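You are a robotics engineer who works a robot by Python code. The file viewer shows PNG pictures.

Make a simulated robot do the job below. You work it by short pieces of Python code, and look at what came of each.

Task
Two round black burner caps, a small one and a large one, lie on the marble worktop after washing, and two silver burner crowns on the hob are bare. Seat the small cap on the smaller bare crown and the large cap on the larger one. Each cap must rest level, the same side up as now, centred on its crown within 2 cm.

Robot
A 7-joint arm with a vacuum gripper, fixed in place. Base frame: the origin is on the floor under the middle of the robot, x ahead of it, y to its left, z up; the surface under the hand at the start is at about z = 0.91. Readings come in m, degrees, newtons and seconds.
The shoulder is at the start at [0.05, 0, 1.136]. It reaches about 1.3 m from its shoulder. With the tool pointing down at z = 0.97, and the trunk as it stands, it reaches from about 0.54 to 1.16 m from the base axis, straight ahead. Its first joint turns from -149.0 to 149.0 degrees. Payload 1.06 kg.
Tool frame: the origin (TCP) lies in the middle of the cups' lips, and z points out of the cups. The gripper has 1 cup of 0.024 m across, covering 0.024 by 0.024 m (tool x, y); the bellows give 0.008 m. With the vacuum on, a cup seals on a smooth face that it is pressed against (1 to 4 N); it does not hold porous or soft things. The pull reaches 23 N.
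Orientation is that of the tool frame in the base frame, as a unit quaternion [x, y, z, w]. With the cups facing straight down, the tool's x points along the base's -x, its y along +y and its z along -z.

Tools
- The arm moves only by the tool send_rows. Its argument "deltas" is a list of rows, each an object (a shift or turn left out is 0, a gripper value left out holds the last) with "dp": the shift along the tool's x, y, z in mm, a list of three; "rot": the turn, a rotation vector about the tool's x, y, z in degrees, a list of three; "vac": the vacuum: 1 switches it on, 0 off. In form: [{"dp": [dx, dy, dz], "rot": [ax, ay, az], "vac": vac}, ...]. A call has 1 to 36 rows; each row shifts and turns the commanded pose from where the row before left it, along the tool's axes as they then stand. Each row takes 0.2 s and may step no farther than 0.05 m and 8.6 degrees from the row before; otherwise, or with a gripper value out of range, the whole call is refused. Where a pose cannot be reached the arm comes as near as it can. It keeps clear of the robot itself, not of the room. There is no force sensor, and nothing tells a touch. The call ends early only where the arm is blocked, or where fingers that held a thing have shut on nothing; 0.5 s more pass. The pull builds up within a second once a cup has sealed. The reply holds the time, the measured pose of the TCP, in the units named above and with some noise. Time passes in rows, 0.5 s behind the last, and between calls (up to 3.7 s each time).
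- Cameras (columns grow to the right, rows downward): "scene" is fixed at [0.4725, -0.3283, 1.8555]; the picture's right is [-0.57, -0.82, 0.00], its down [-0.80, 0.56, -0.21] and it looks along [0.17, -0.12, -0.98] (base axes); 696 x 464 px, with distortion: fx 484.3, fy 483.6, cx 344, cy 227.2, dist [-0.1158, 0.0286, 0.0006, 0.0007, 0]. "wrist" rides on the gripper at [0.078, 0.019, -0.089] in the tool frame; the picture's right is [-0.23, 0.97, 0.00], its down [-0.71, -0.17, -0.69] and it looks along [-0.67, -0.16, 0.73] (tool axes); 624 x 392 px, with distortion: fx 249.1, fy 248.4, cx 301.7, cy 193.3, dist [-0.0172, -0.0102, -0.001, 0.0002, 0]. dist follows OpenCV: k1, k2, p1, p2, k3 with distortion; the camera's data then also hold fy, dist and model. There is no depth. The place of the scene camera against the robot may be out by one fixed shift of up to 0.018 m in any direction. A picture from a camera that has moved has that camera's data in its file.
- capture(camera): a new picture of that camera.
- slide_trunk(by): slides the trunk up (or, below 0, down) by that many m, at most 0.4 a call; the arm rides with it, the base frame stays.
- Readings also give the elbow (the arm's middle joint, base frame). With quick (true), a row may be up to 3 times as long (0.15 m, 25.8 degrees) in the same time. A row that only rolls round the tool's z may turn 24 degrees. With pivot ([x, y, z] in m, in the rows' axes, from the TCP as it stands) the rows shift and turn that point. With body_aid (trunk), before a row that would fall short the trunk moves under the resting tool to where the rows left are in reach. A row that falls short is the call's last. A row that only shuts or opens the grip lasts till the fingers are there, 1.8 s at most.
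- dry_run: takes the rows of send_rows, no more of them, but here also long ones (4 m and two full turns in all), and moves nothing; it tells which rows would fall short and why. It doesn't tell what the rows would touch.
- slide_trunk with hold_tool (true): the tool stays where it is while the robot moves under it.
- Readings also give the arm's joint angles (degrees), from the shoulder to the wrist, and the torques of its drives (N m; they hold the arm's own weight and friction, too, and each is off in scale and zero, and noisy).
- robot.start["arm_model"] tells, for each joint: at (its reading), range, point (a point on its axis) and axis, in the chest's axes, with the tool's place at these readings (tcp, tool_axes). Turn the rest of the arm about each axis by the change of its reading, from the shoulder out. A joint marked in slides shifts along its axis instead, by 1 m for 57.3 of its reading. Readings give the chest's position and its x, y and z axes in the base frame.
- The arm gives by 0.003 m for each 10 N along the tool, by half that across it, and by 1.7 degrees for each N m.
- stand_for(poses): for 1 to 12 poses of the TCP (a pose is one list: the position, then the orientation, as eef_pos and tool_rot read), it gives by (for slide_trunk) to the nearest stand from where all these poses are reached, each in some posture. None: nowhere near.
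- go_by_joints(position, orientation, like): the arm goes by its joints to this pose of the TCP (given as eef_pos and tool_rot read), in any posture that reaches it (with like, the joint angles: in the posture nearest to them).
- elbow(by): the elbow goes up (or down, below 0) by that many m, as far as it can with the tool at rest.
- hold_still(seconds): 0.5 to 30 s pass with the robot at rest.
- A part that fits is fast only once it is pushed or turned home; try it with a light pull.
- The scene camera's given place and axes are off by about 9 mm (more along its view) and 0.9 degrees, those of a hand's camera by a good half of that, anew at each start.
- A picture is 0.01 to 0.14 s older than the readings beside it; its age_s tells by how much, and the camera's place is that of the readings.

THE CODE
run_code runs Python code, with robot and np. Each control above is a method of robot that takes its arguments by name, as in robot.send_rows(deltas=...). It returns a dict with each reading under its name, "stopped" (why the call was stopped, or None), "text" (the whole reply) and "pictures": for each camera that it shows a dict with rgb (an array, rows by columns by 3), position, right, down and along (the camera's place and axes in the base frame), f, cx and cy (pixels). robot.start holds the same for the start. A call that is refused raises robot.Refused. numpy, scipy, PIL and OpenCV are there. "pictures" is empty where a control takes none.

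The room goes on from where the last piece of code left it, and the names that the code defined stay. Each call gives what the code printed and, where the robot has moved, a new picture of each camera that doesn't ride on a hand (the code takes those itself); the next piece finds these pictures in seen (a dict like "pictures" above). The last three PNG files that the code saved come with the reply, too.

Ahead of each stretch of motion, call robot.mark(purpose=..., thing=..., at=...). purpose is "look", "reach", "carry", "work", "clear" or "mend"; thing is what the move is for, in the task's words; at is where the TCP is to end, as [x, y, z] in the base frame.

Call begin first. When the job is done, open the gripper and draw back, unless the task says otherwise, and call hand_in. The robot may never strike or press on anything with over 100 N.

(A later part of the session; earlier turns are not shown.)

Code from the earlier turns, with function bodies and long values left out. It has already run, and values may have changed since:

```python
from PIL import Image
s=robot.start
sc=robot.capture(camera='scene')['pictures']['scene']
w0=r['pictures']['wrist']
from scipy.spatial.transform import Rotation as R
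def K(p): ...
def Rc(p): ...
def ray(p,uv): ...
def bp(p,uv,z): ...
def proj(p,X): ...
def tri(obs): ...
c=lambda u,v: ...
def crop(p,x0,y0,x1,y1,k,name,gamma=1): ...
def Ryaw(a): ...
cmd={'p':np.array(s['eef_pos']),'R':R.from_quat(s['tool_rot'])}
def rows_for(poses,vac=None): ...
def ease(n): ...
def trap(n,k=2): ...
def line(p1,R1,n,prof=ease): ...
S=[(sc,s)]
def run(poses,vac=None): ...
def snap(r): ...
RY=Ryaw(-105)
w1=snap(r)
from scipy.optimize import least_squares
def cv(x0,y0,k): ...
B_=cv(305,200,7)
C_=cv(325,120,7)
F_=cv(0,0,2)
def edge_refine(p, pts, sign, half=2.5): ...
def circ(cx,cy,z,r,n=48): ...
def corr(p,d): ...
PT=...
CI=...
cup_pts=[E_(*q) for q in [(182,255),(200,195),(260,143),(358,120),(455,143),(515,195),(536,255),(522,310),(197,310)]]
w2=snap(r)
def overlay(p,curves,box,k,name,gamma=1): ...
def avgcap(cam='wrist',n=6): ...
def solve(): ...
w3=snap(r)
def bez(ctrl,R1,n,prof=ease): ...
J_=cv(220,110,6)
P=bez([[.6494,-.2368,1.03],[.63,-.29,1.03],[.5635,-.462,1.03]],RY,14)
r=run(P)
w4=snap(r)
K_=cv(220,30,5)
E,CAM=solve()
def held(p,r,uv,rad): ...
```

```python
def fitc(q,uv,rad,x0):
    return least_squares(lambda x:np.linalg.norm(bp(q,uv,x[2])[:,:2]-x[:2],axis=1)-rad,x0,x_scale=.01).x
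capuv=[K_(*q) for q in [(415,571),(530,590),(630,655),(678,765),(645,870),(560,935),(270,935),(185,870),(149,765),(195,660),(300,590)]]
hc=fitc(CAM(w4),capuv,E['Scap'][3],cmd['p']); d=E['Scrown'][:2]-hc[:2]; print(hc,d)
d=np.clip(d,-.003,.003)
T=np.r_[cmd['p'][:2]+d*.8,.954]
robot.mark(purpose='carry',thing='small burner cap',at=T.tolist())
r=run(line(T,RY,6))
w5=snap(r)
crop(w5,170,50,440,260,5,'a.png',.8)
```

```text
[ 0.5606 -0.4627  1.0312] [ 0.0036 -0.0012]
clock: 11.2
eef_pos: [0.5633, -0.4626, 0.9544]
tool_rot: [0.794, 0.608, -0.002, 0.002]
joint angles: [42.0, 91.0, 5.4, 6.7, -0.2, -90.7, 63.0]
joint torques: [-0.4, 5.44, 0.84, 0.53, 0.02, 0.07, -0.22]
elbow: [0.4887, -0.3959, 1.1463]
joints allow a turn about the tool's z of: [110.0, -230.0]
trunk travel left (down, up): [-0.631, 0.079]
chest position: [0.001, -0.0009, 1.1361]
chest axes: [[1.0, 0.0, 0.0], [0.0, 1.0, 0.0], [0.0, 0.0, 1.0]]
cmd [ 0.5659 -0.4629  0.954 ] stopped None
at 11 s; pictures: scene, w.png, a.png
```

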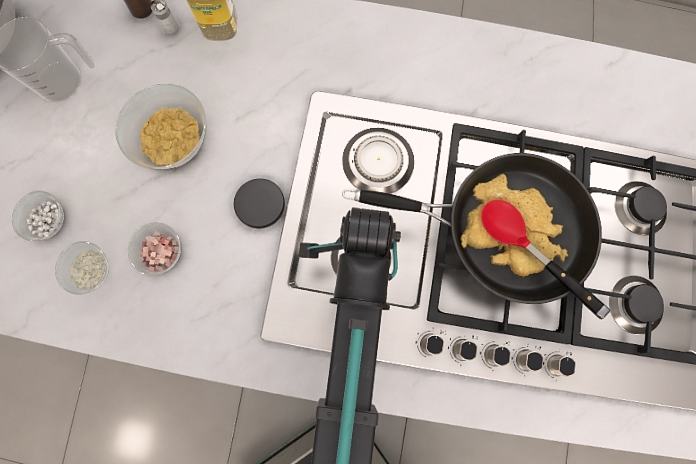

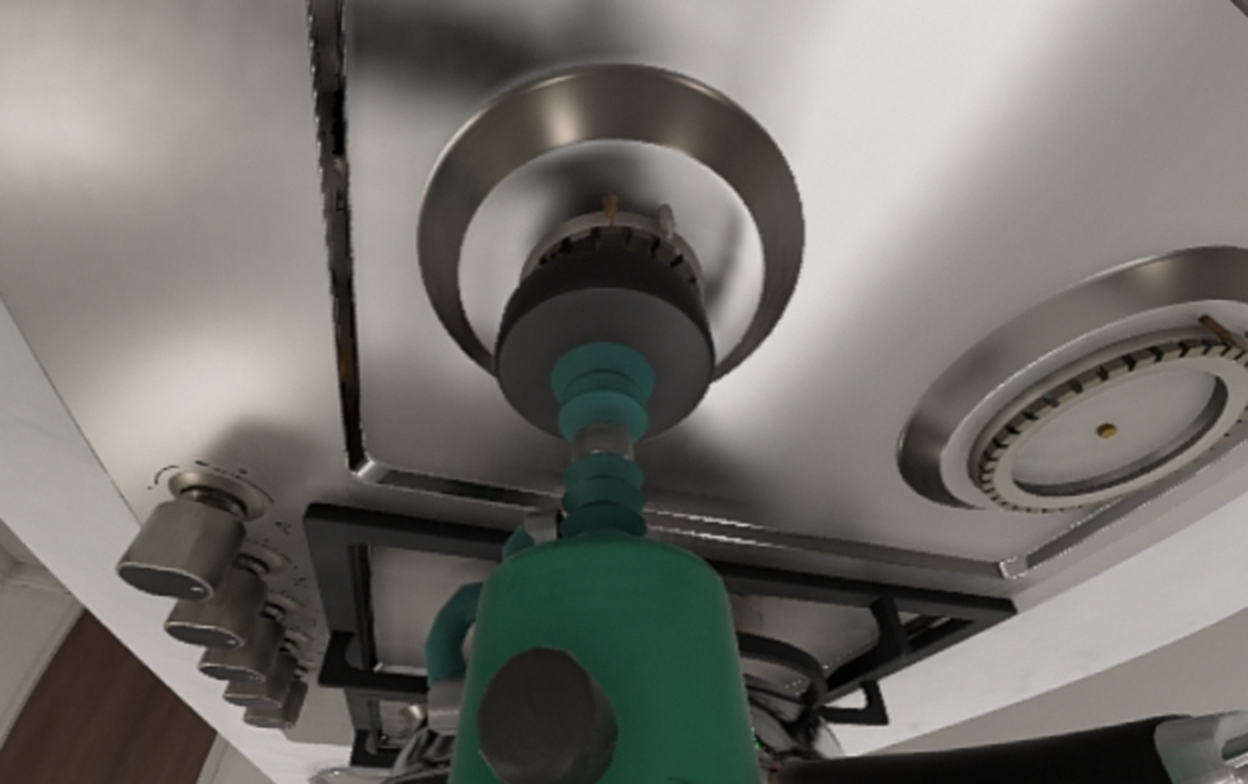

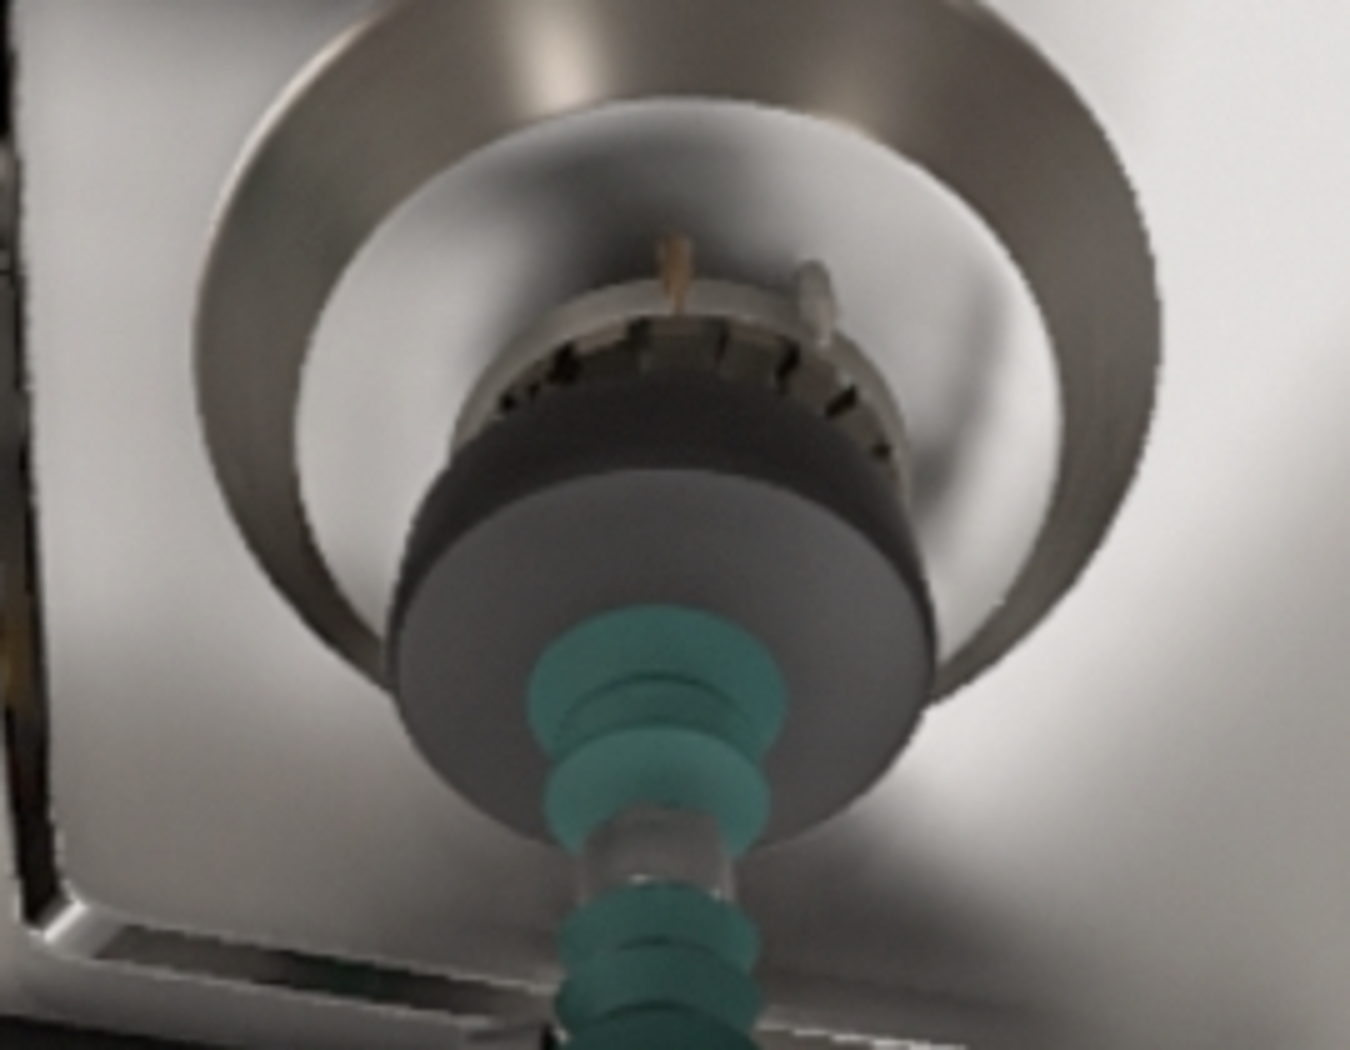

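```python
L_=cv(170,50,5)
CI['Sring']=[(w5,[L_(*q) for q in [(680,97),(850,128),(990,230),(1062,420),(1030,565),(960,655),(375,625),(310,520),(297,420),(350,265),(490,143)]]),
 (w4,[K_(*q) for q in [(435,19),(570,55),(670,150),(708,290),(675,430),(600,510),(250,500),(185,415),(158,290),(195,150),(295,55)]]),
 (sc,[C_(*q) for q in [(91,960),(255,797),(417,960),(255,1121)]]),
 (w1,[B_(*q) for q in [(120,180),(220,168),(330,190),(390,255),(365,325)]])]
PT['Ljet'].append((w5,F_(1106,431)))
PT['recD'].append((w5,F_(352,480)))
PT['recC'].append((w5,F_(1014,578)))
CI['Lcrown'].append((w5,[F_(*q) for q in [(993,475),(1020,428),(1090,385),(1170,360),(1225,357),(1225,435),(1140,490),(1050,509),(1005,498)]]))
E,CAM=solve()
capuv=[L_(*q) for q in [(665,468),(780,488),(880,555),(927,665),(895,765),(800,835),(525,835),(432,765),(398,665),(445,557),(550,488)]]
hc=fitc(CAM(w5),capuv,E['Scap'][3],cmd['p']); print(hc,E['Scrown'][:2]-hc[:2],E['Sring'][:2]-hc[:2])
overlay(w5,[(circ(*E['Scrown']),(255,0,0)),(circ(*E['Sring']),(255,0,0)),(circ(*hc,E['Scap'][3]),(0,255,0)),(circ(*E['Lcrown']),(255,0,0))],(200,20,624,280),3,'a.png')
```

```text
cost 131.17681771587576 186
scene [ 0.0115 -0.0005  0.0359] [ 0.5377  0.9935 -0.1385]
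wrist [-0.0003  0.0017 -0.0003] [ 0.0478  0.1532 -0.299 ]
Ljet [ 0.704  -0.6064  0.92  ] [0.0011 0.0019 0.0017]
Sjet [ 0.5636 -0.4646  0.9209] [0.0009 0.0014 0.0019]
cornA [ 0.9004 -0.5834  0.9157] [0.0018 0.0027 0.0023]
recA [ 0.8514 -0.578   0.9139] [0.0015 0.0025 0.0021]
cornB [ 0.5462 -0.2277  0.9167] [0.0015 0.0011 0.0018]
recC [ 0.68   -0.7484  0.9135] [0.0017 0.0037 0.0025]
htip [ 0.658  -0.4872  1.0388] [0.0023 0.0038 0.0032]
hfer [ 0.6402 -0.5037  1.0357] [0.0019 0.0046 0.0036]
recD [ 0.4269 -0.4924  0.9191] [0.0021 0.0019 0.0023]
Scap [ 0.6492 -0.2377  0.9218  0.0255] [0.0007 0.0009 0.0015 0.0002]
Lcap [ 0.7641 -0.3642  0.9221  0.0477] [0.0007 0.0012 0.0016 0.0003]
Lcrown [ 0.7044 -0.6073  0.9258  0.0436] [0.001  0.0018 0.0017 0.0002]
Scrown [ 0.564  -0.4643  0.9286  0.021 ] [0.0008 0.0013 0.0016 0.0002]
Sring [ 0.5638 -0.4648  0.9191  0.0441] [0.0008 0.0013 0.0015 0.0002]
[ 0.5621 -0.4638  0.9539] [ 0.0019 -0.0005] [ 0.0017 -0.0009]
at 11 s; pictures: a.png
```

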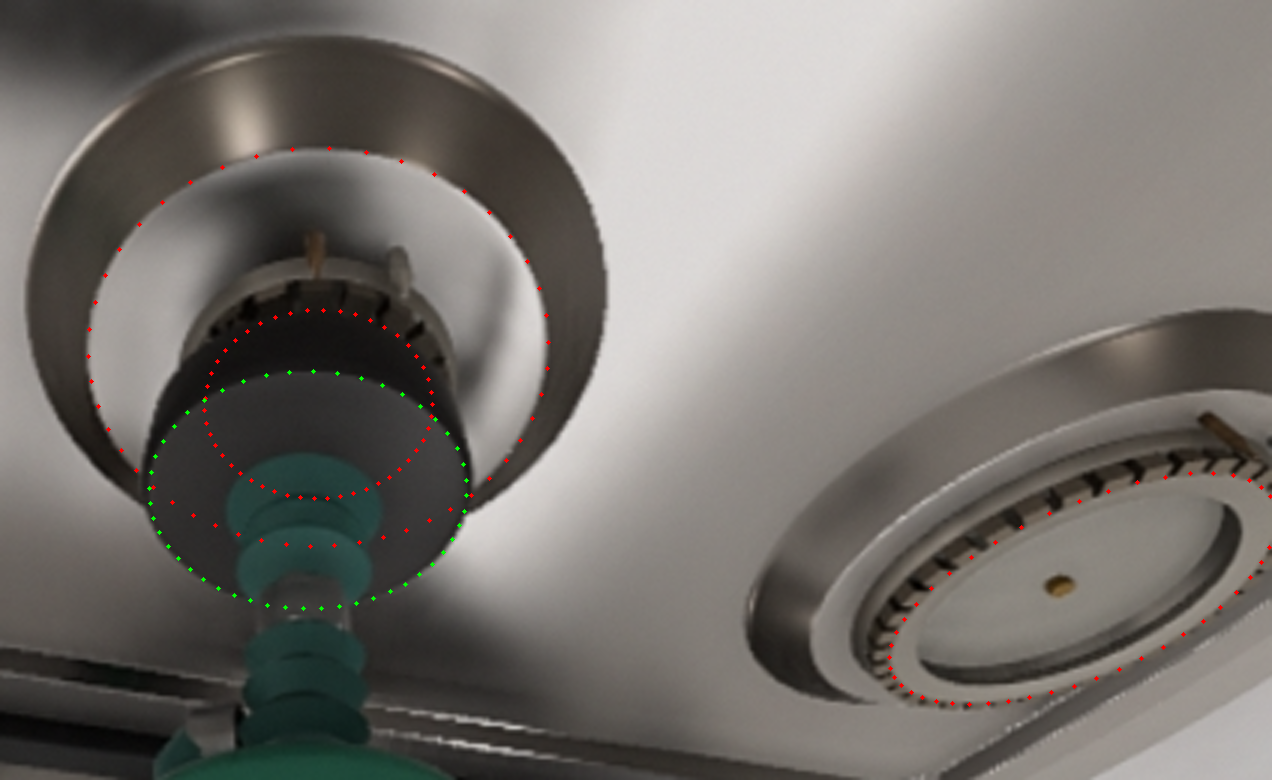

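```python
T=np.r_[cmd['p'][:2]+[.0017,-.0006],.9400]
robot.mark(purpose='carry',thing='small burner cap',at=T.tolist())
r=run(line(T,RY,4))
w6=snap(r)
crop(w6,170,50,440,260,5,'a.png',.7)
```

```text
clock: 12.2
eef_pos: [0.5657, -0.4627, 0.9436]
tool_rot: [0.794, 0.608, -0.001, 0.004]
joint angles: [41.9, 90.0, 5.4, 6.8, -0.2, -89.7, 63.2]
joint torques: [-2.34, 0.15, 3.37, 2.71, 0.5, 0.41, -0.32]
elbow: [0.4902, -0.3947, 1.1367]
joints allow a turn about the tool's z of: [100.0, -230.0]
trunk travel left (down, up): [-0.631, 0.079]
chest position: [-0.0007, 0.0003, 1.1364]
chest axes: [[1.0, -0.0002, 0.0007], [0.0002, 1.0, -0.0003], [-0.0007, 0.0003, 1.0]]
cmd [ 0.5676 -0.4635  0.94  ] stopped None
at 12 s; pictures: scene, w.png, a.png
```

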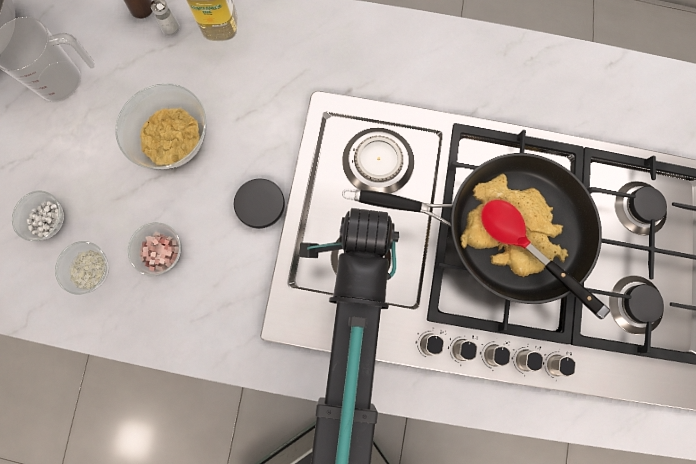

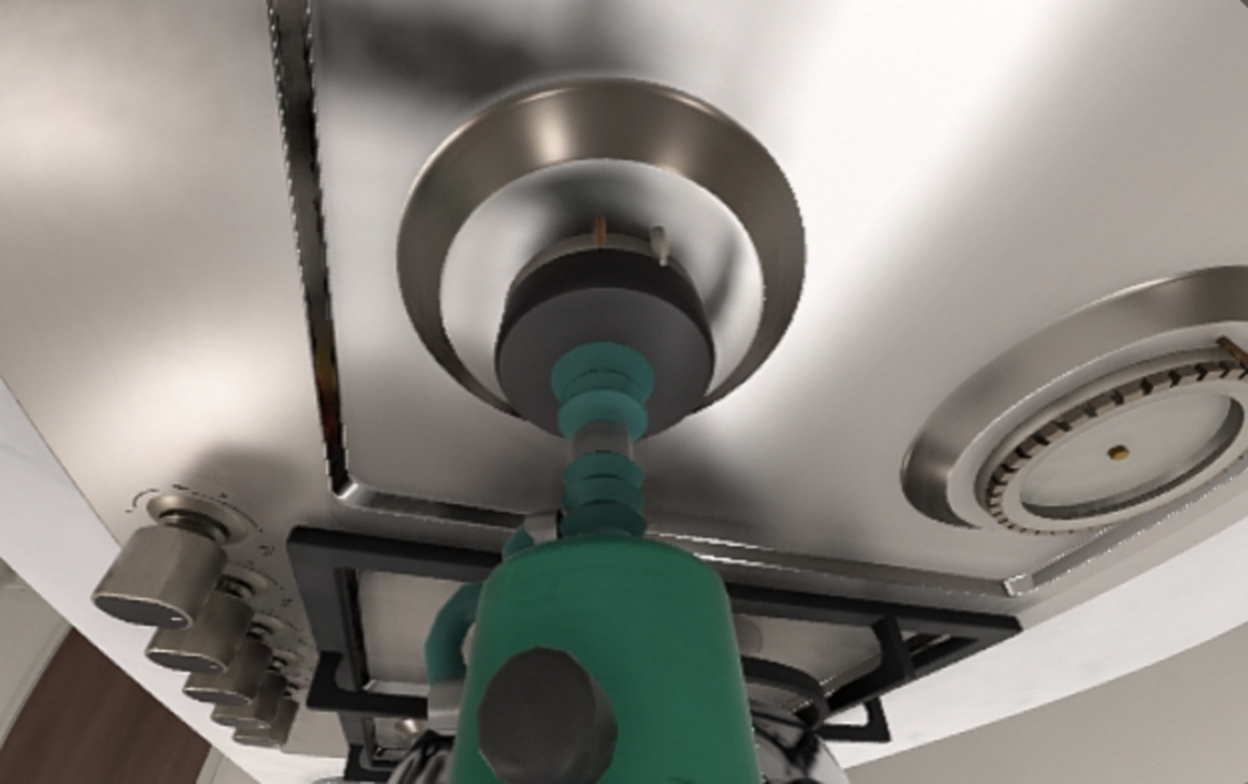

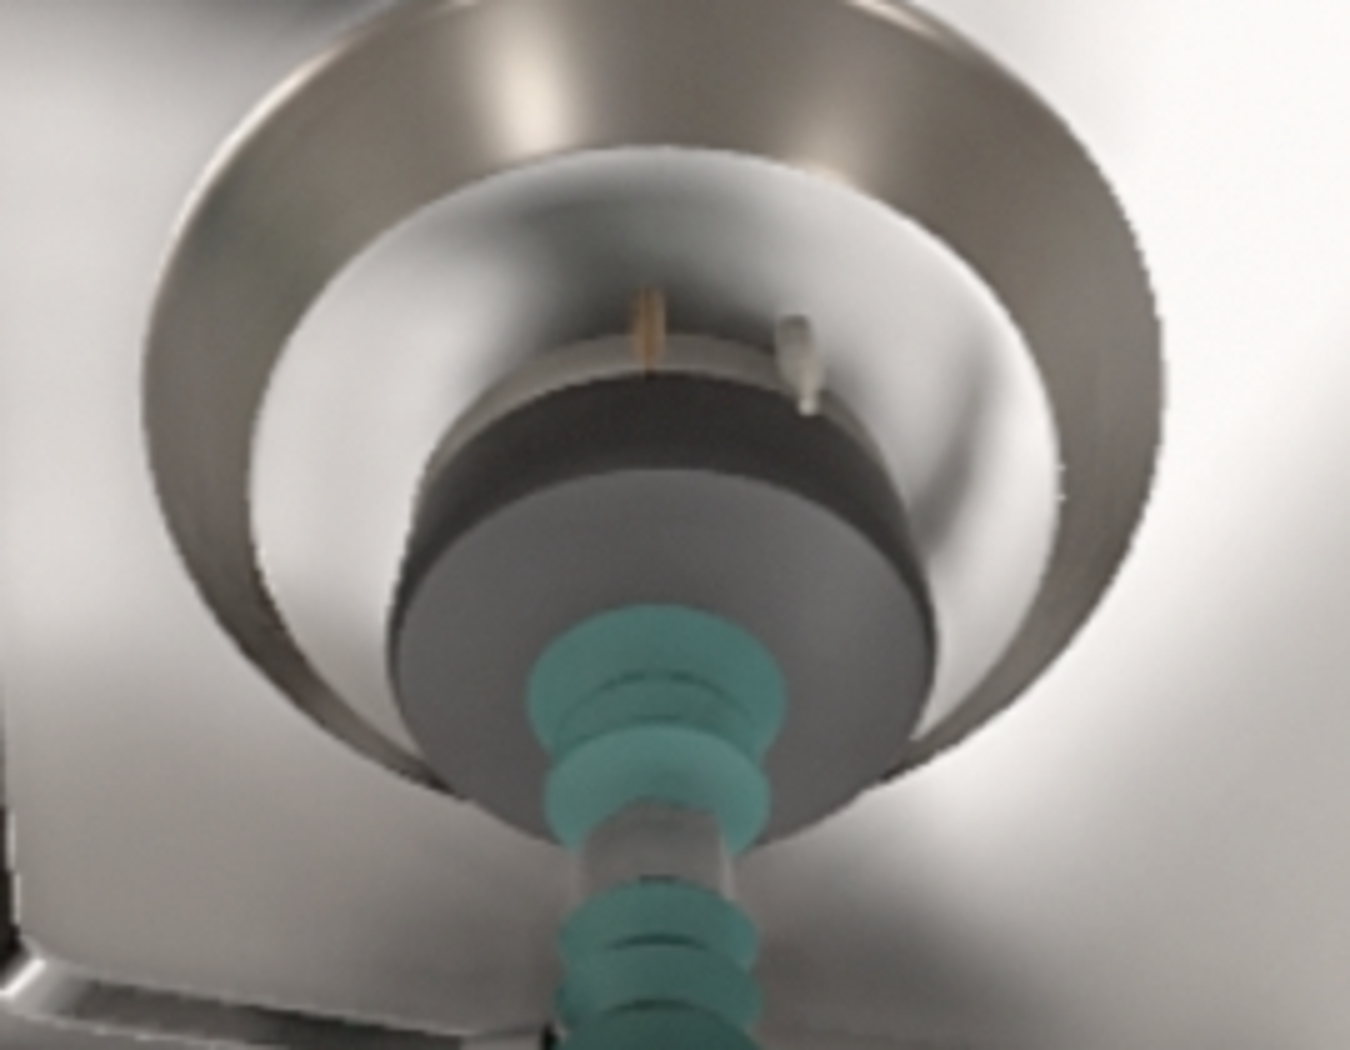

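```python
CI['Sring'].append((w6,[L_(*q) for q in [(660,146),(830,175),(980,295),(1060,490),(1025,635),(940,730),(400,738),(295,650),(250,495),(315,305),(470,185)]]))
PT['Ljet'].append((w6,F_(1118,453)))
PT['recD']=PT['recD'][:2]
E,CAM=solve()
hc=fitc(CAM(w6),capuv,E['Scap'][3],cmd['p']); print(hc,E['Scrown'][:2]-hc[:2],E['Sring'][:2]-hc[:2])
for z in np.arange(.926,.936,.001): print(round(z,3),round(np.linalg.norm(bp(CAM(w6),L_(665,371),z)[:2]-hc[:2]),4),end='; ')
df=np.abs(S[-1][0]['rgb'].astype(int)-sc['rgb']).max(2)
Image.fromarray(np.clip(df*4,0,255).astype(np.uint8)).resize((1392,928)).save('a.png')
```

```text
cost 156.68531587604872 197
scene [ 0.0108 -0.0007  0.035 ] [ 0.5219  1.0697 -0.1205]
wrist [-0.0002  0.0017 -0.0002] [ 0.0335  0.0897 -0.3271]
Ljet [ 0.7037 -0.607   0.9196] [0.001  0.0018 0.0017]
Sjet [ 0.5633 -0.4649  0.9207] [0.0008 0.0013 0.0019]
cornA [ 0.9005 -0.5843  0.9151] [0.0017 0.0026 0.0023]
recA [ 0.8514 -0.5788  0.9133] [0.0014 0.0024 0.002 ]
cornB [ 0.546  -0.2278  0.9165] [0.0015 0.0011 0.0018]
recC [ 0.6797 -0.7494  0.913 ] [0.0016 0.0036 0.0024]
htip [ 0.6578 -0.4876  1.0386] [0.0023 0.0038 0.0032]
hfer [ 0.64   -0.504   1.0355] [0.0019 0.0046 0.0035]
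recD [ 0.4247 -0.494   0.9143] [0.0022 0.002  0.0033]
Scap [ 0.6491 -0.2379  0.9216  0.0255] [0.0007 0.0009 0.0015 0.0002]
Lcap [ 0.764  -0.3645  0.9217  0.0477] [0.0007 0.0012 0.0015 0.0002]
Lcrown [ 0.7042 -0.6079  0.9254  0.0436] [0.001  0.0017 0.0016 0.0002]
Scrown [ 0.5637 -0.4646  0.9284  0.0211] [0.0008 0.0012 0.0015 0.0002]
Sring [ 0.5635 -0.4651  0.9189  0.0441] [0.0008 0.0012 0.0015 0.0002]
[ 0.5644 -0.4646  0.9424] [-0.0007  0.    ] [-0.001  -0.0004]
0.926 0.0257; 0.927 0.0263; 0.928 0.0268; 0.929 0.0273; 0.93 0.0279; 0.931 0.0284; 0.932 0.0289; 0.933 0.0294; 0.934 0.03; 0.935 0.0305; 0.936 0.031;
at 12 s; pictures: a.png
```

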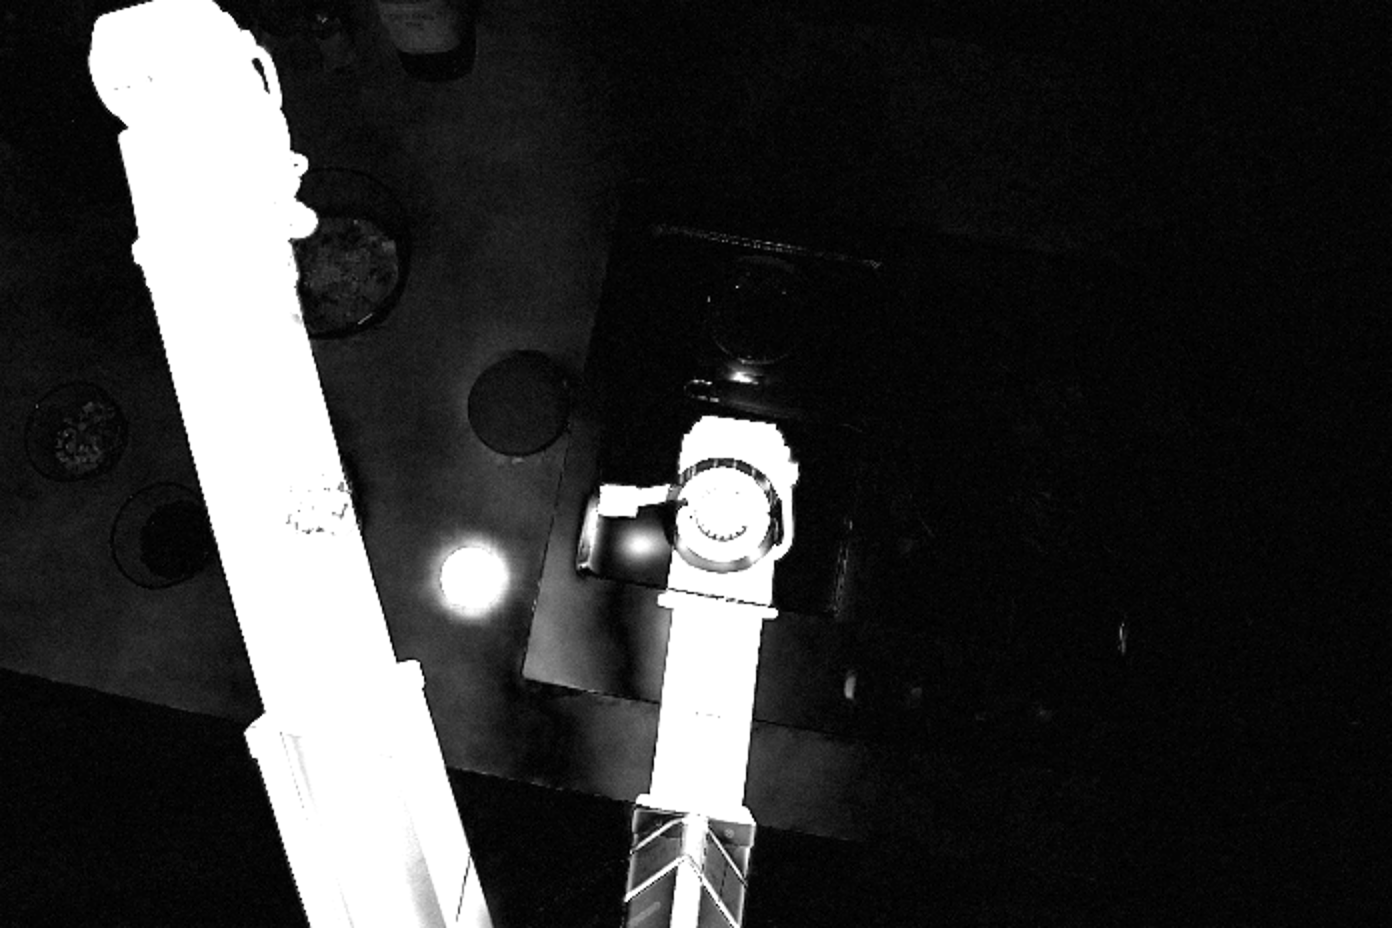

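```python
T=np.r_[cmd['p'][:2]+[0,0],.985]
robot.mark(purpose='clear',thing='small burner cap',at=T.tolist())
P=[(cmd['p'].copy(),RY)]*3+line(T,RY,4)
r=run(P,{0:0})
w7=snap(r)
crop(w7,190,10,430,230,5,'a.png',.7)
```

```text
clock: 14.5
eef_pos: [0.5675, -0.4649, 0.9864]
tool_rot: [0.793, 0.609, -0.001, -0.001]
joint angles: [41.9, 93.6, 5.6, 6.9, -0.2, -93.8, 63.1]
joint torques: [0.01, 19.78, 3.45, 1.94, 0.07, -0.02, -0.32]
elbow: [0.497, -0.3944, 1.1726]
joints allow a turn about the tool's z of: [110.0, -230.0]
trunk travel left (down, up): [-0.631, 0.079]
chest position: [-0.0001, -0.0004, 1.1354]
chest axes: [[1.0, 0.0, 0.0], [0.0, 1.0, 0.0], [0.0, 0.0, 1.0]]
cmd [ 0.5676 -0.4635  0.985 ] stopped None
at 15 s; pictures: scene, w.png, a.png
```

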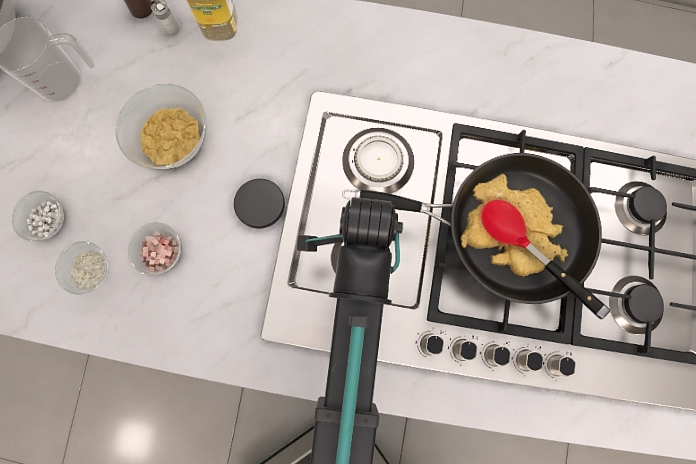

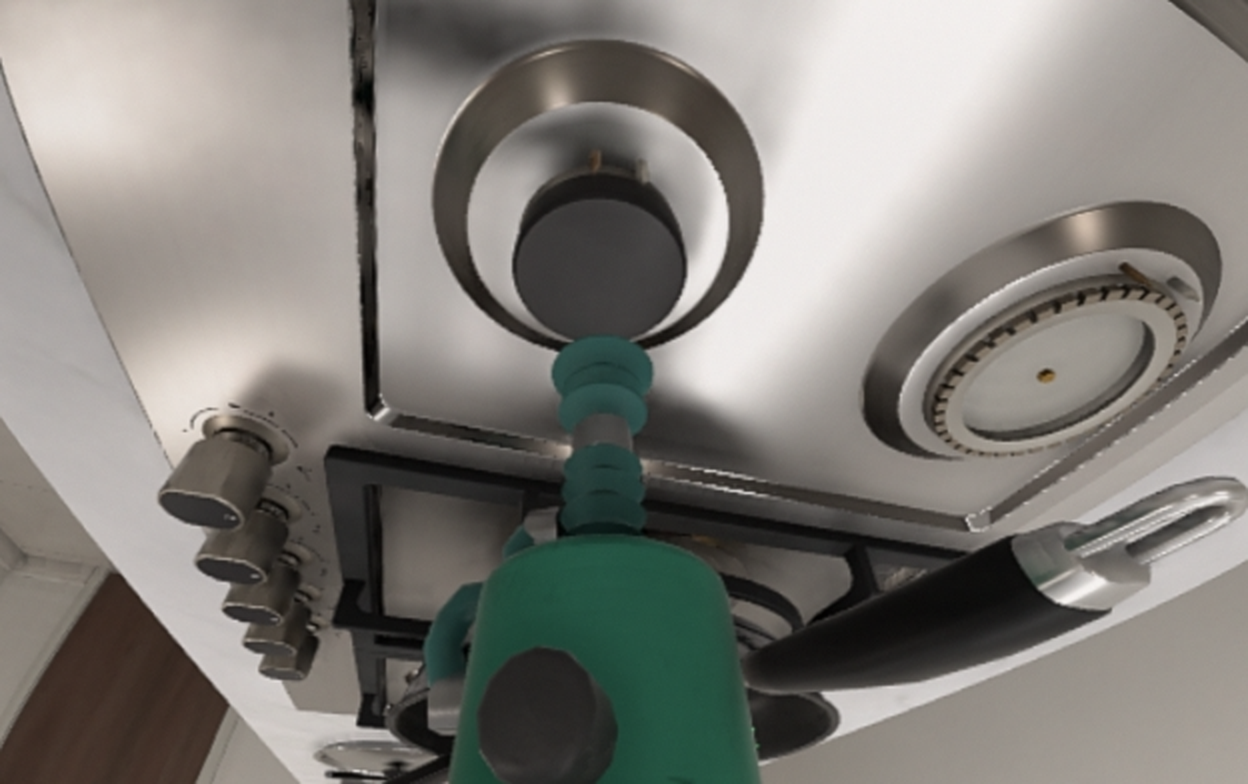

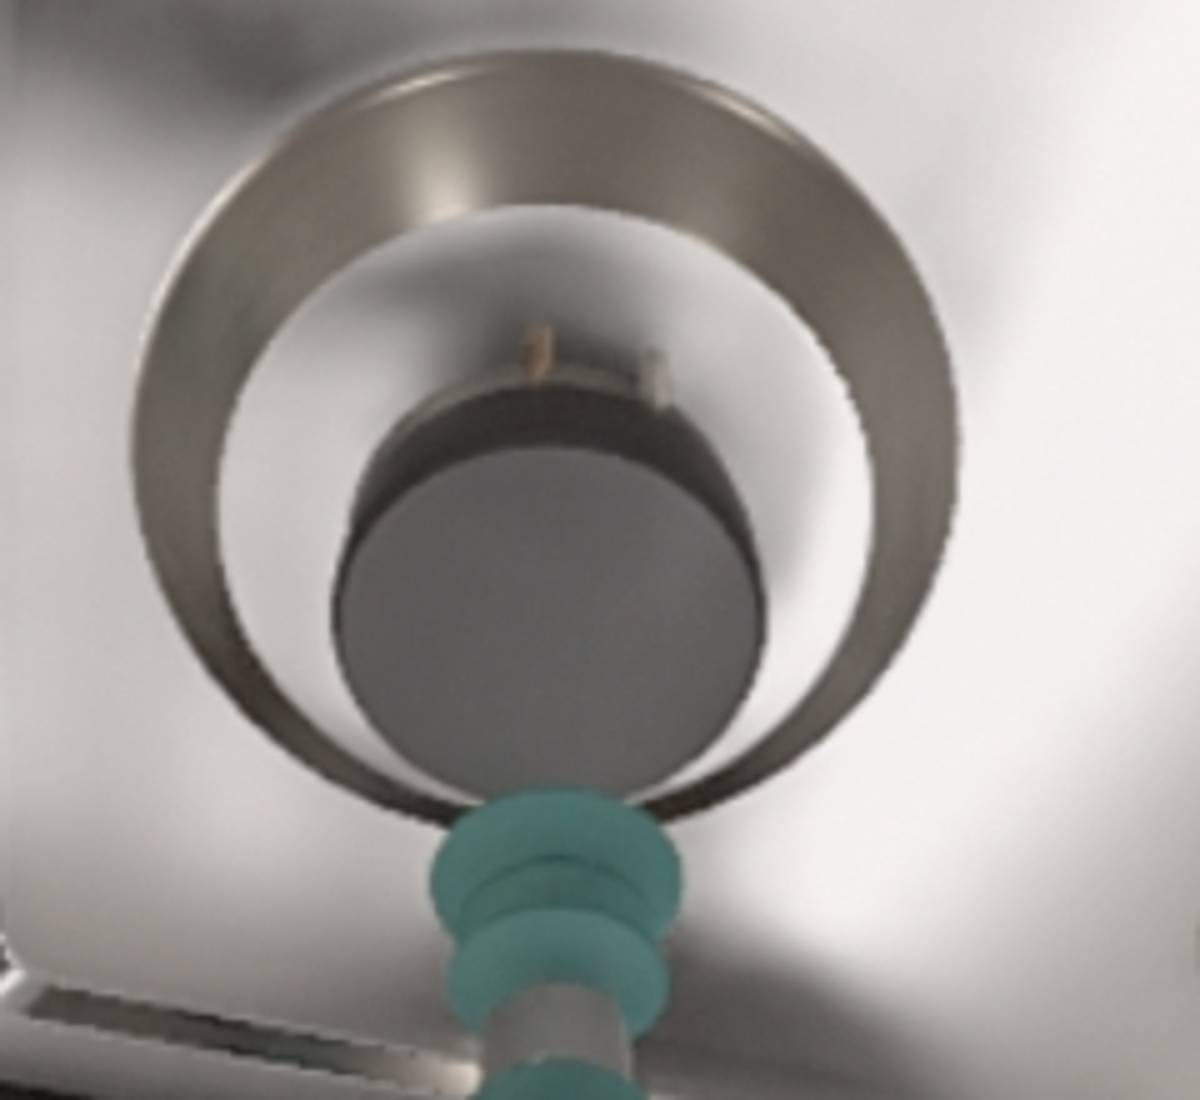

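```python
M_=cv(190,10,5)
CI['Sring'].append((w7,[M_(*q) for q in [(550,204),(700,238),(820,340),(873,500),(840,655),(740,770),(350,770),(255,660),(218,510),(265,350),(390,242)]]))
CI['Sseat']=[(w7,[M_(*q) for q in [(550,446),(650,465),(730,530),(759,620),(730,720),(660,785),(440,785),(370,720),(342,620),(375,527),(455,465)]]),(w6,capuv)]
PT['Ljet'].append((w7,F_(1046,376)))
PT['htip'].append((w7,F_(1243,492)))
PT['hfer'].append((w7,F_(1085,570)))
CI['Lring']=[(w7,[F_(*q) for q in [(897,410),(915,365),(970,305),(1050,262),(1125,248),(1180,258),(1203,290)]]),
  (w4,[F_(*q) for q in [(871,345),(890,290),(950,228),(1020,199),(1065,194),(1115,208),(1133,245)]]),
  (sc,[C_(*q) for q in [(167,275),(377,81),(586,275)]])]
E,CAM=solve()
bu=[(CAM(sc),[(116,128),(162,83.5),(206,126),(160,169)]),(CAM(w0),[F_(*q) for q in [(517,260),(650,127),(790,245),(670,369),(560,160),(755,165)]])]
x=least_squares(lambda x:np.concatenate([np.linalg.norm(bp(q,uv,x[2])[:,:2]-x[:2],axis=1)-x[3] for q,uv in bu]),[.93,-.29,.97,.08]).x; print('bowl',x)
# arm section seen in first scene picture
a0=np.array([.051,-.001,1.136]);ax=np.array([0.9093,-0.3266,0.258]);sd=np.array([-0.3381,-0.9411,0]);up=np.cross(sd,ax)
cur=[]
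for t in (.70,.78):
    cur.append((np.array([a0+ax*t+sd*u+up*v for u,v in [(-.04,.04),(.04,.04),(.04,-.04),(-.04,-.04)]]),(255,0,0)))
overlay(sc,cur,(30,0,230,240),5,'a.png',.7)
overlay(w7,[(circ(*E['Lring']),(255,0,0)),(circ(*E['Lcrown']),(255,0,0))],(420,90,624,250),6,'b.png')
```

```text
cost 209.92215700219006 245
scene [ 0.0122 -0.0012  0.0353] [ 0.4923  0.9688 -0.156 ]
wrist [-0.0003  0.0018 -0.0001] [ 0.1076  0.1193 -0.3085]
Ljet [ 0.7037 -0.6066  0.9197] [0.0009 0.0017 0.0016]
Sjet [ 0.5634 -0.4649  0.9207] [0.0008 0.0013 0.0019]
cornA [ 0.9003 -0.5836  0.9155] [0.0016 0.0026 0.0022]
recA [ 0.8512 -0.5782  0.9136] [0.0014 0.0024 0.002 ]
cornB [ 0.546  -0.2278  0.9166] [0.0015 0.0011 0.0018]
recC [ 0.6798 -0.7489  0.913 ] [0.0016 0.0035 0.0024]
htip [ 0.6593 -0.4902  1.0359] [0.0018 0.003  0.002 ]
hfer [ 0.6396 -0.5047  1.0354] [0.0015 0.0036 0.0021]
recD [ 0.4249 -0.4939  0.9145] [0.0022 0.0019 0.0032]
Scap [ 0.6491 -0.2378  0.9218  0.0255] [0.0007 0.0009 0.0015 0.0002]
Lcap [ 0.764  -0.3643  0.9221  0.0477] [0.0007 0.0011 0.0015 0.0002]
Lcrown [ 0.7043 -0.6077  0.9255  0.0436] [0.0009 0.0016 0.0016 0.0002]
Scrown [ 0.5638 -0.4645  0.9284  0.0211] [0.0007 0.0012 0.0015 0.0002]
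Sring [ 0.5635 -0.465   0.919   0.0443] [0.0007 0.0011 0.0014 0.0002]
Sseat [ 0.5659 -0.4622  0.9456  0.0246] [0.0008 0.0013 0.0017 0.0003]
Lring [ 0.7046 -0.6078  0.9152  0.0595] [0.001  0.0019 0.0019 0.0004]
bowl [ 0.9833 -0.2905  0.9761  0.0888]
at 15 s; pictures: a.png, b.png
```

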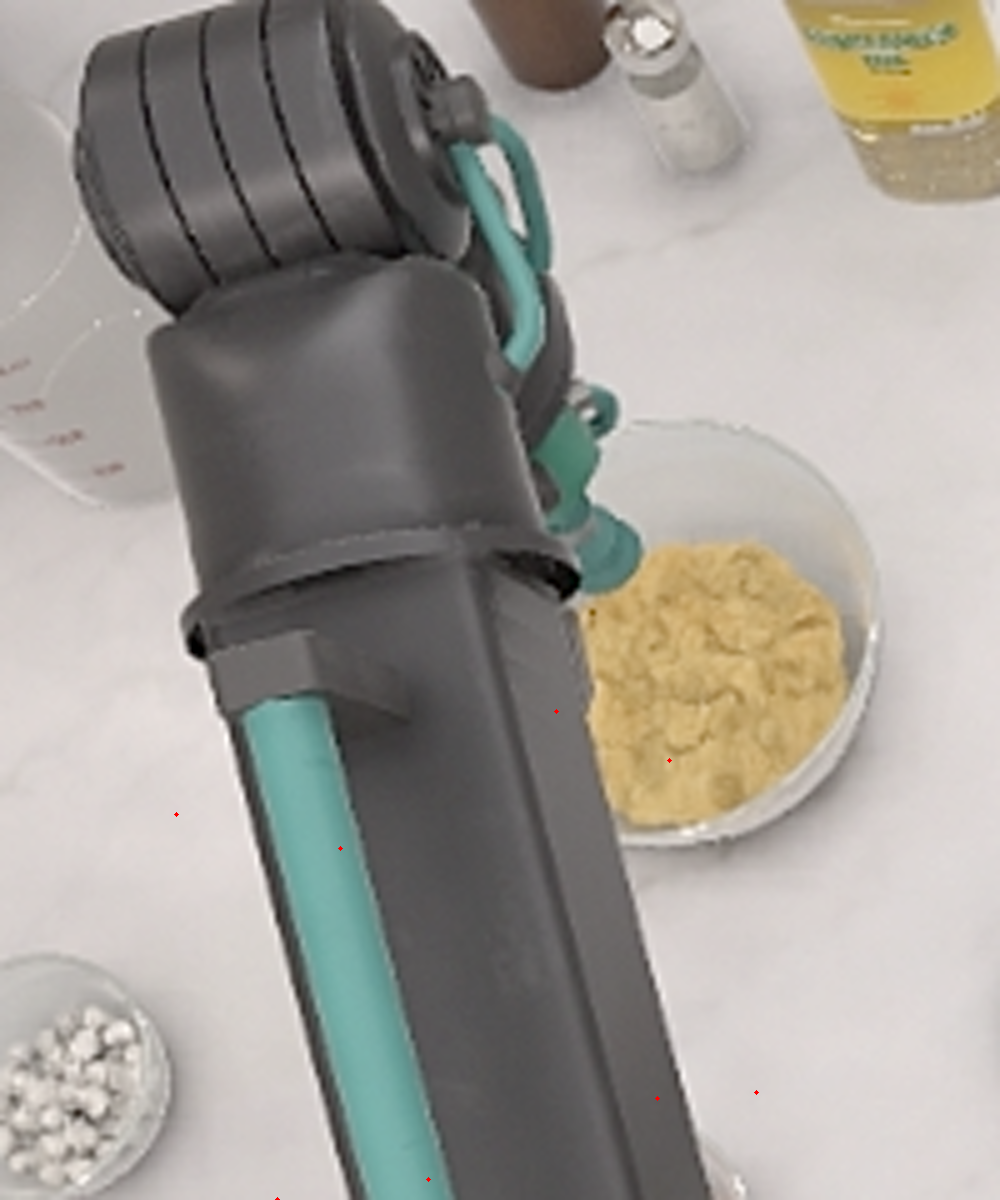

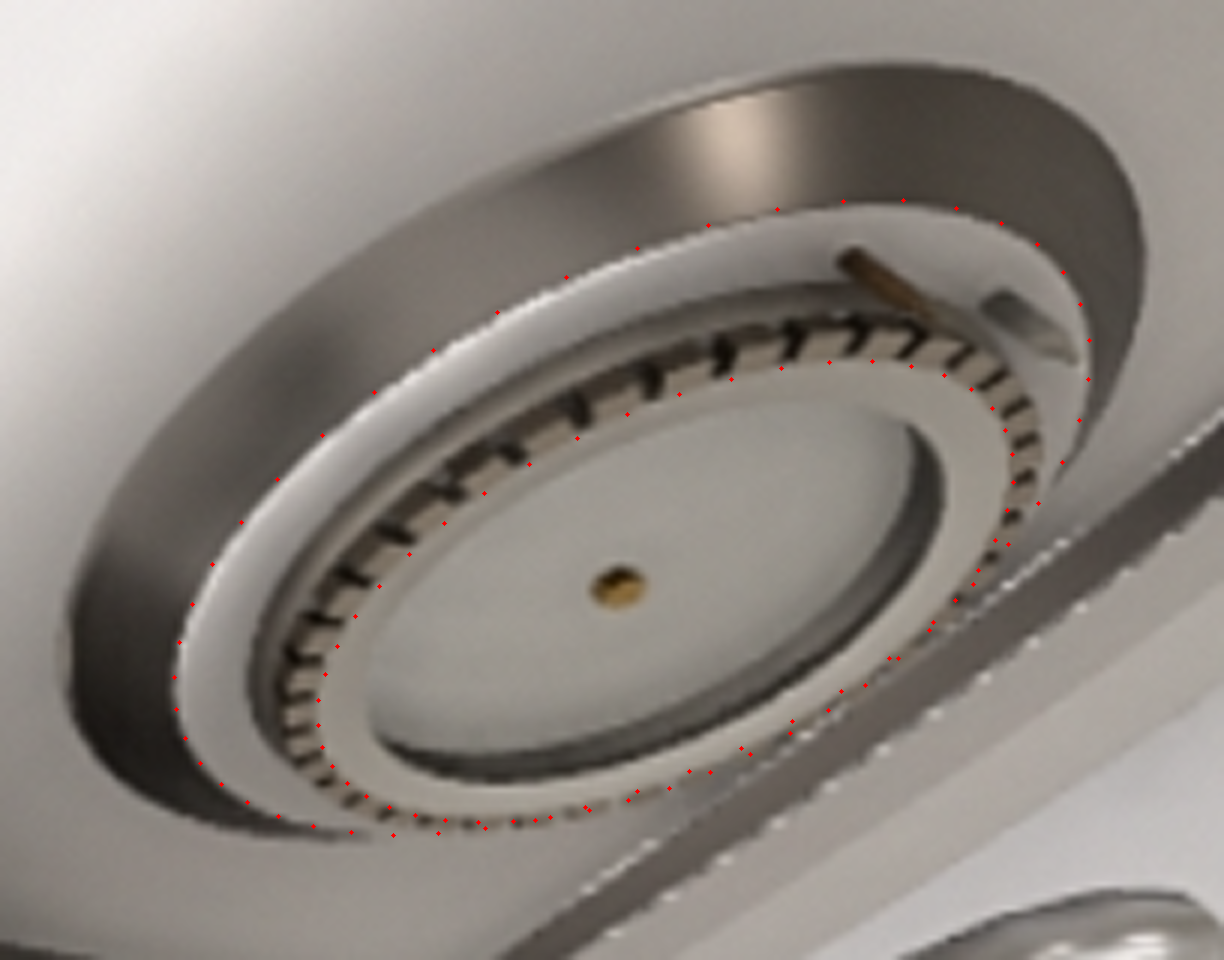

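```python
T=[.764,-.3638,.9200]
robot.mark(purpose='reach',thing='large burner cap',at=T)
def prof(n):
    t=np.arange(1,n+1)/n; return 6*t**2-8*t**3+3*t**4
P=bez([[.61,-.37,.99],[.764,-.3638,1.0],[.764,-.3638,.98],T],RY,15,prof)
print(np.array([p for p,_ in P]))
P+=[P[-1]]*2
r=run(P,{12:1})
w8=snap(r)
crop(w8,170,70,440,280,5,'a.png',.7)
```

```text
[[ 0.5706 -0.4575  0.9853]
 [ 0.5801 -0.4427  0.9863]
 [ 0.5974 -0.4242  0.9877]
 [ 0.6216 -0.4065  0.9892]
 [ 0.6502 -0.3917  0.9901]
 [ 0.6804 -0.3804  0.9897]
 [ 0.7098 -0.3724  0.9871]
 [ 0.7359 -0.3672  0.9806]
 [ 0.7547 -0.3646  0.9674]
 [ 0.7622 -0.3639  0.9505]
 [ 0.7638 -0.3638  0.9367]
 [ 0.764  -0.3638  0.9275]
 [ 0.764  -0.3638  0.9223]
 [ 0.764  -0.3638  0.9203]
 [ 0.764  -0.3638  0.92  ]]
clock: 18.0
eef_pos: [0.7627, -0.3641, 0.9227]
tool_rot: [0.794, 0.608, -0.001, 0.002]
joint angles: [27.1, 88.5, 8.6, 9.8, -0.2, -88.4, 78.0]
joint torques: [-0.2, -0.33, -0.11, 0.39, 0.09, -0.16, -0.24]
elbow: [0.6733, -0.3224, 1.1168]
joints allow a turn about the tool's z of: [90.0, -250.0]
trunk travel left (down, up): [-0.631, 0.079]
chest position: [-0.0005, -0.0002, 1.1354]
chest axes: [[1.0, 0.0, 0.0004], [0.0, 1.0, -0.0002], [-0.0004, 0.0002, 1.0]]
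cmd [ 0.764  -0.3638  0.92  ] stopped None
at 18 s; pictures: scene, w.png, a.png
```

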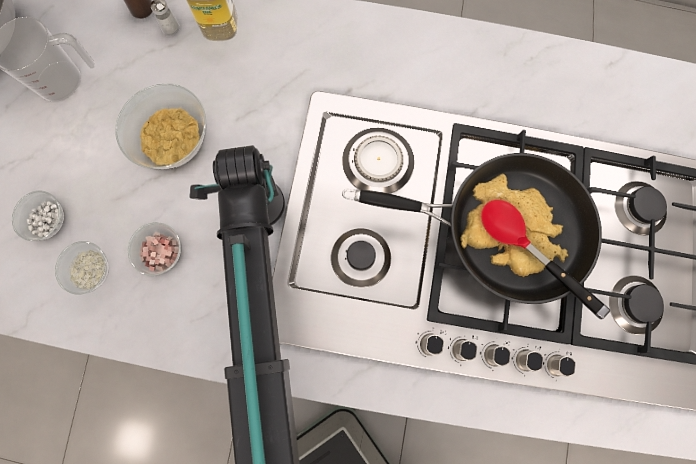

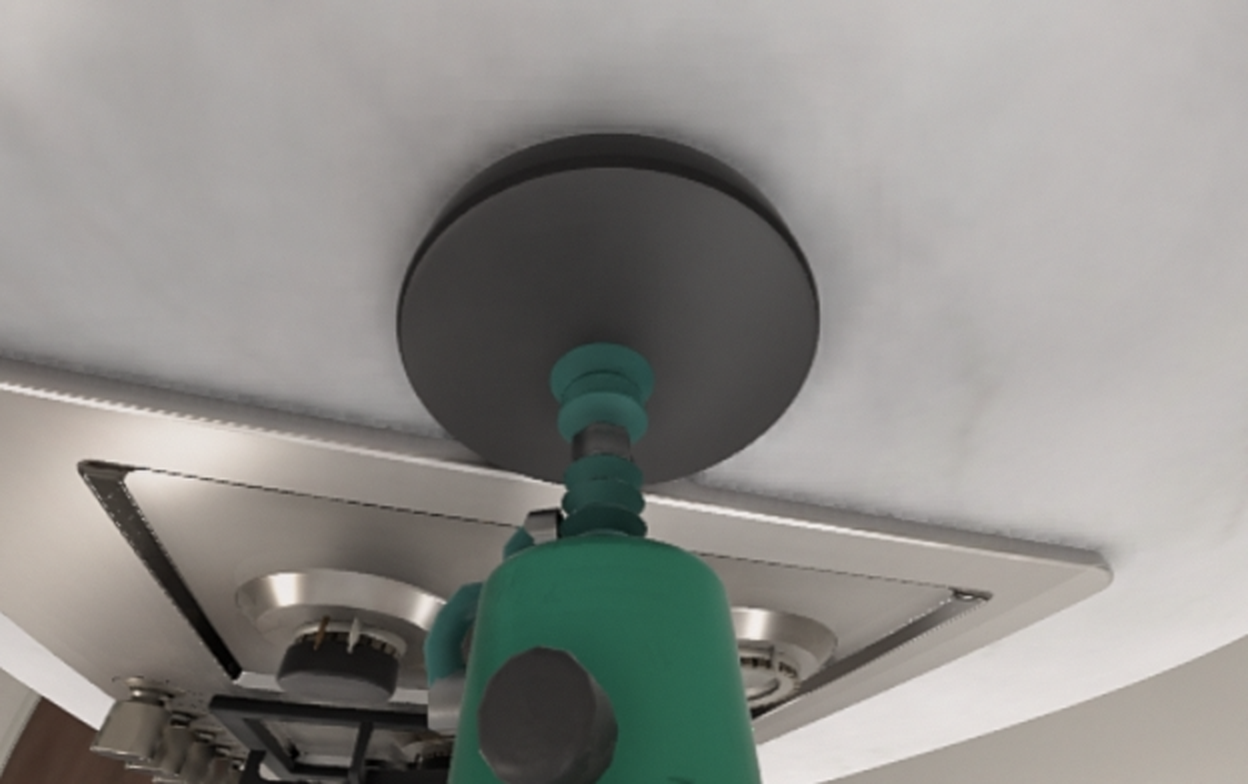

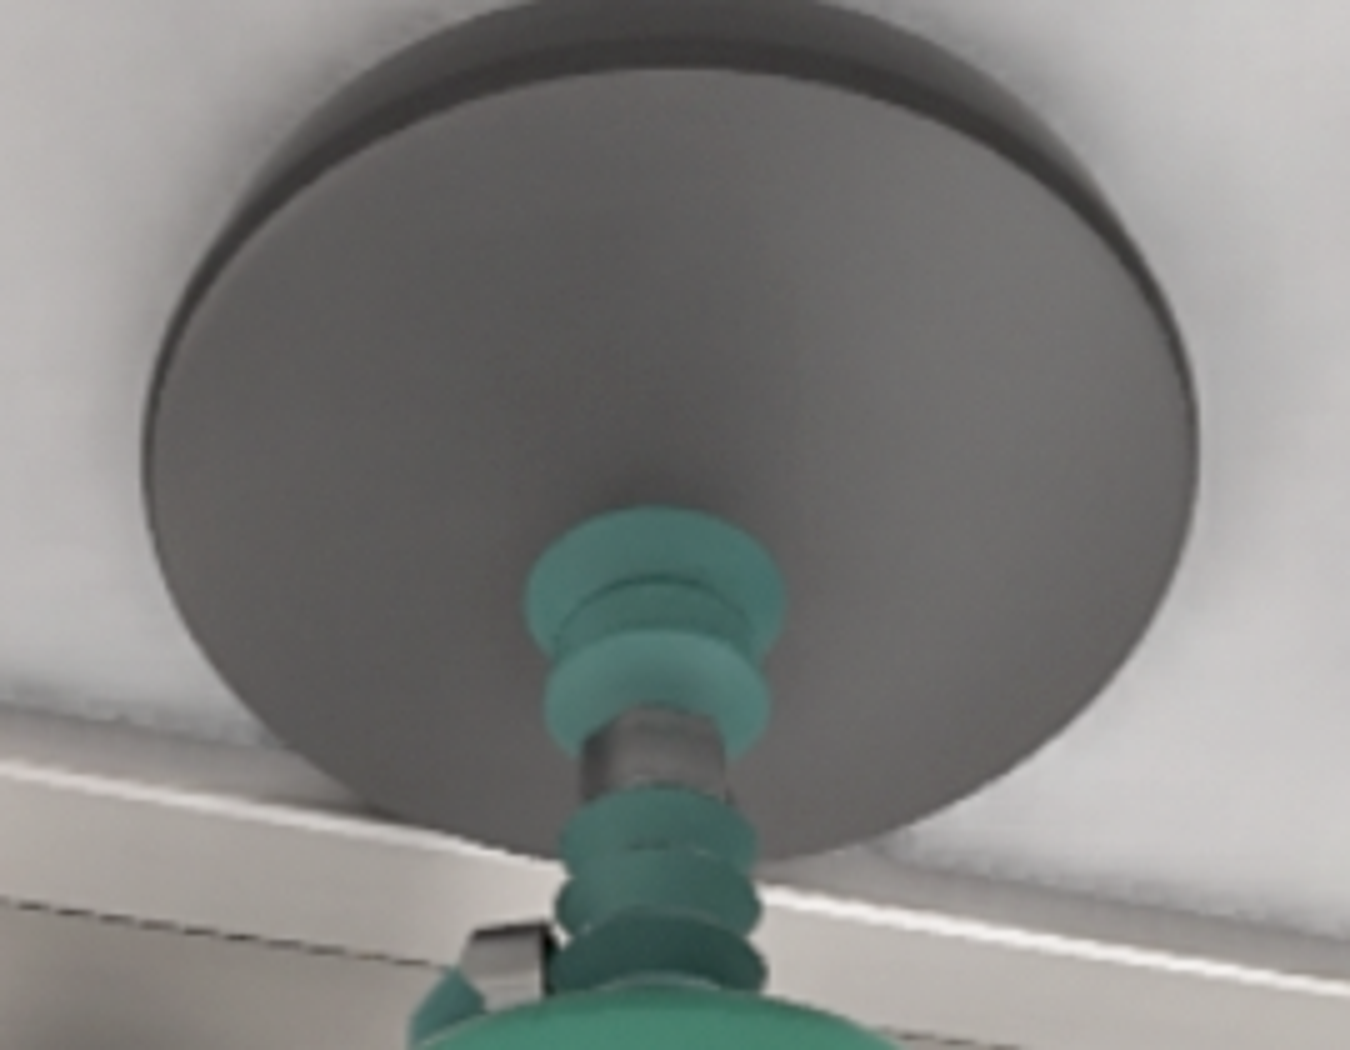

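```python
N_=cv(170,70,5)
Luv=[N_(*q) for q in [(675,67),(900,105),(1090,230),(1190,450),(1130,660),(950,805),(800,856),(540,858),(260,725),(154,460),(250,235),(450,103)]]
CI['Lcap'].append((w8,Luv))
T=[.7045,-.6070,.953]
robot.mark(purpose='carry',thing='large burner cap',at=T)
P=bez([[.764,-.3638,1.0],[.775,-.42,.99],[.775,-.56,.98],[.7045,-.607,.99],T],RY,15)
print(np.array([p for p,_ in P]))
r=run(P)
w9=snap(r)
crop(w9,150,10,460,260,4,'a.png',.7)
```

```text
[[ 0.764  -0.3638  0.9234]
 [ 0.7641 -0.3645  0.9333]
 [ 0.7647 -0.3683  0.9488]
 [ 0.766  -0.3806  0.9661]
 [ 0.767  -0.4037  0.9777]
 [ 0.7664 -0.4325  0.9831]
 [ 0.7636 -0.4637  0.985 ]
 [ 0.7583 -0.4954  0.985 ]
 [ 0.7505 -0.5258  0.9838]
 [ 0.7405 -0.5533  0.9816]
 [ 0.7291 -0.5764  0.9783]
 [ 0.7175 -0.5937  0.9731]
 [ 0.7082 -0.6039  0.965 ]
 [ 0.7047 -0.6068  0.9563]
 [ 0.7045 -0.607   0.953 ]]
clock: 21.4
eef_pos: [0.7003, -0.6075, 0.9542]
tool_rot: [0.794, 0.608, -0.002, 0.001]
joint angles: [42.9, 90.8, 11.2, 12.3, -0.2, -90.7, 62.1]
joint torques: [0.23, 7.69, 0.82, 0.51, 0.07, 0.0, -0.31]
elbow: [0.6277, -0.5397, 1.1487]
joints allow a turn about the tool's z of: [110.0, -230.0]
trunk travel left (down, up): [-0.631, 0.079]
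chest position: [-0.0, -0.0005, 1.1354]
chest axes: [[1.0, 0.0, -0.0001], [0.0, 1.0, 0.0001], [0.0001, -0.0001, 1.0]]
cmd [ 0.7045 -0.607   0.953 ] stopped None
at 21 s; pictures: scene, w.png, a.png
```

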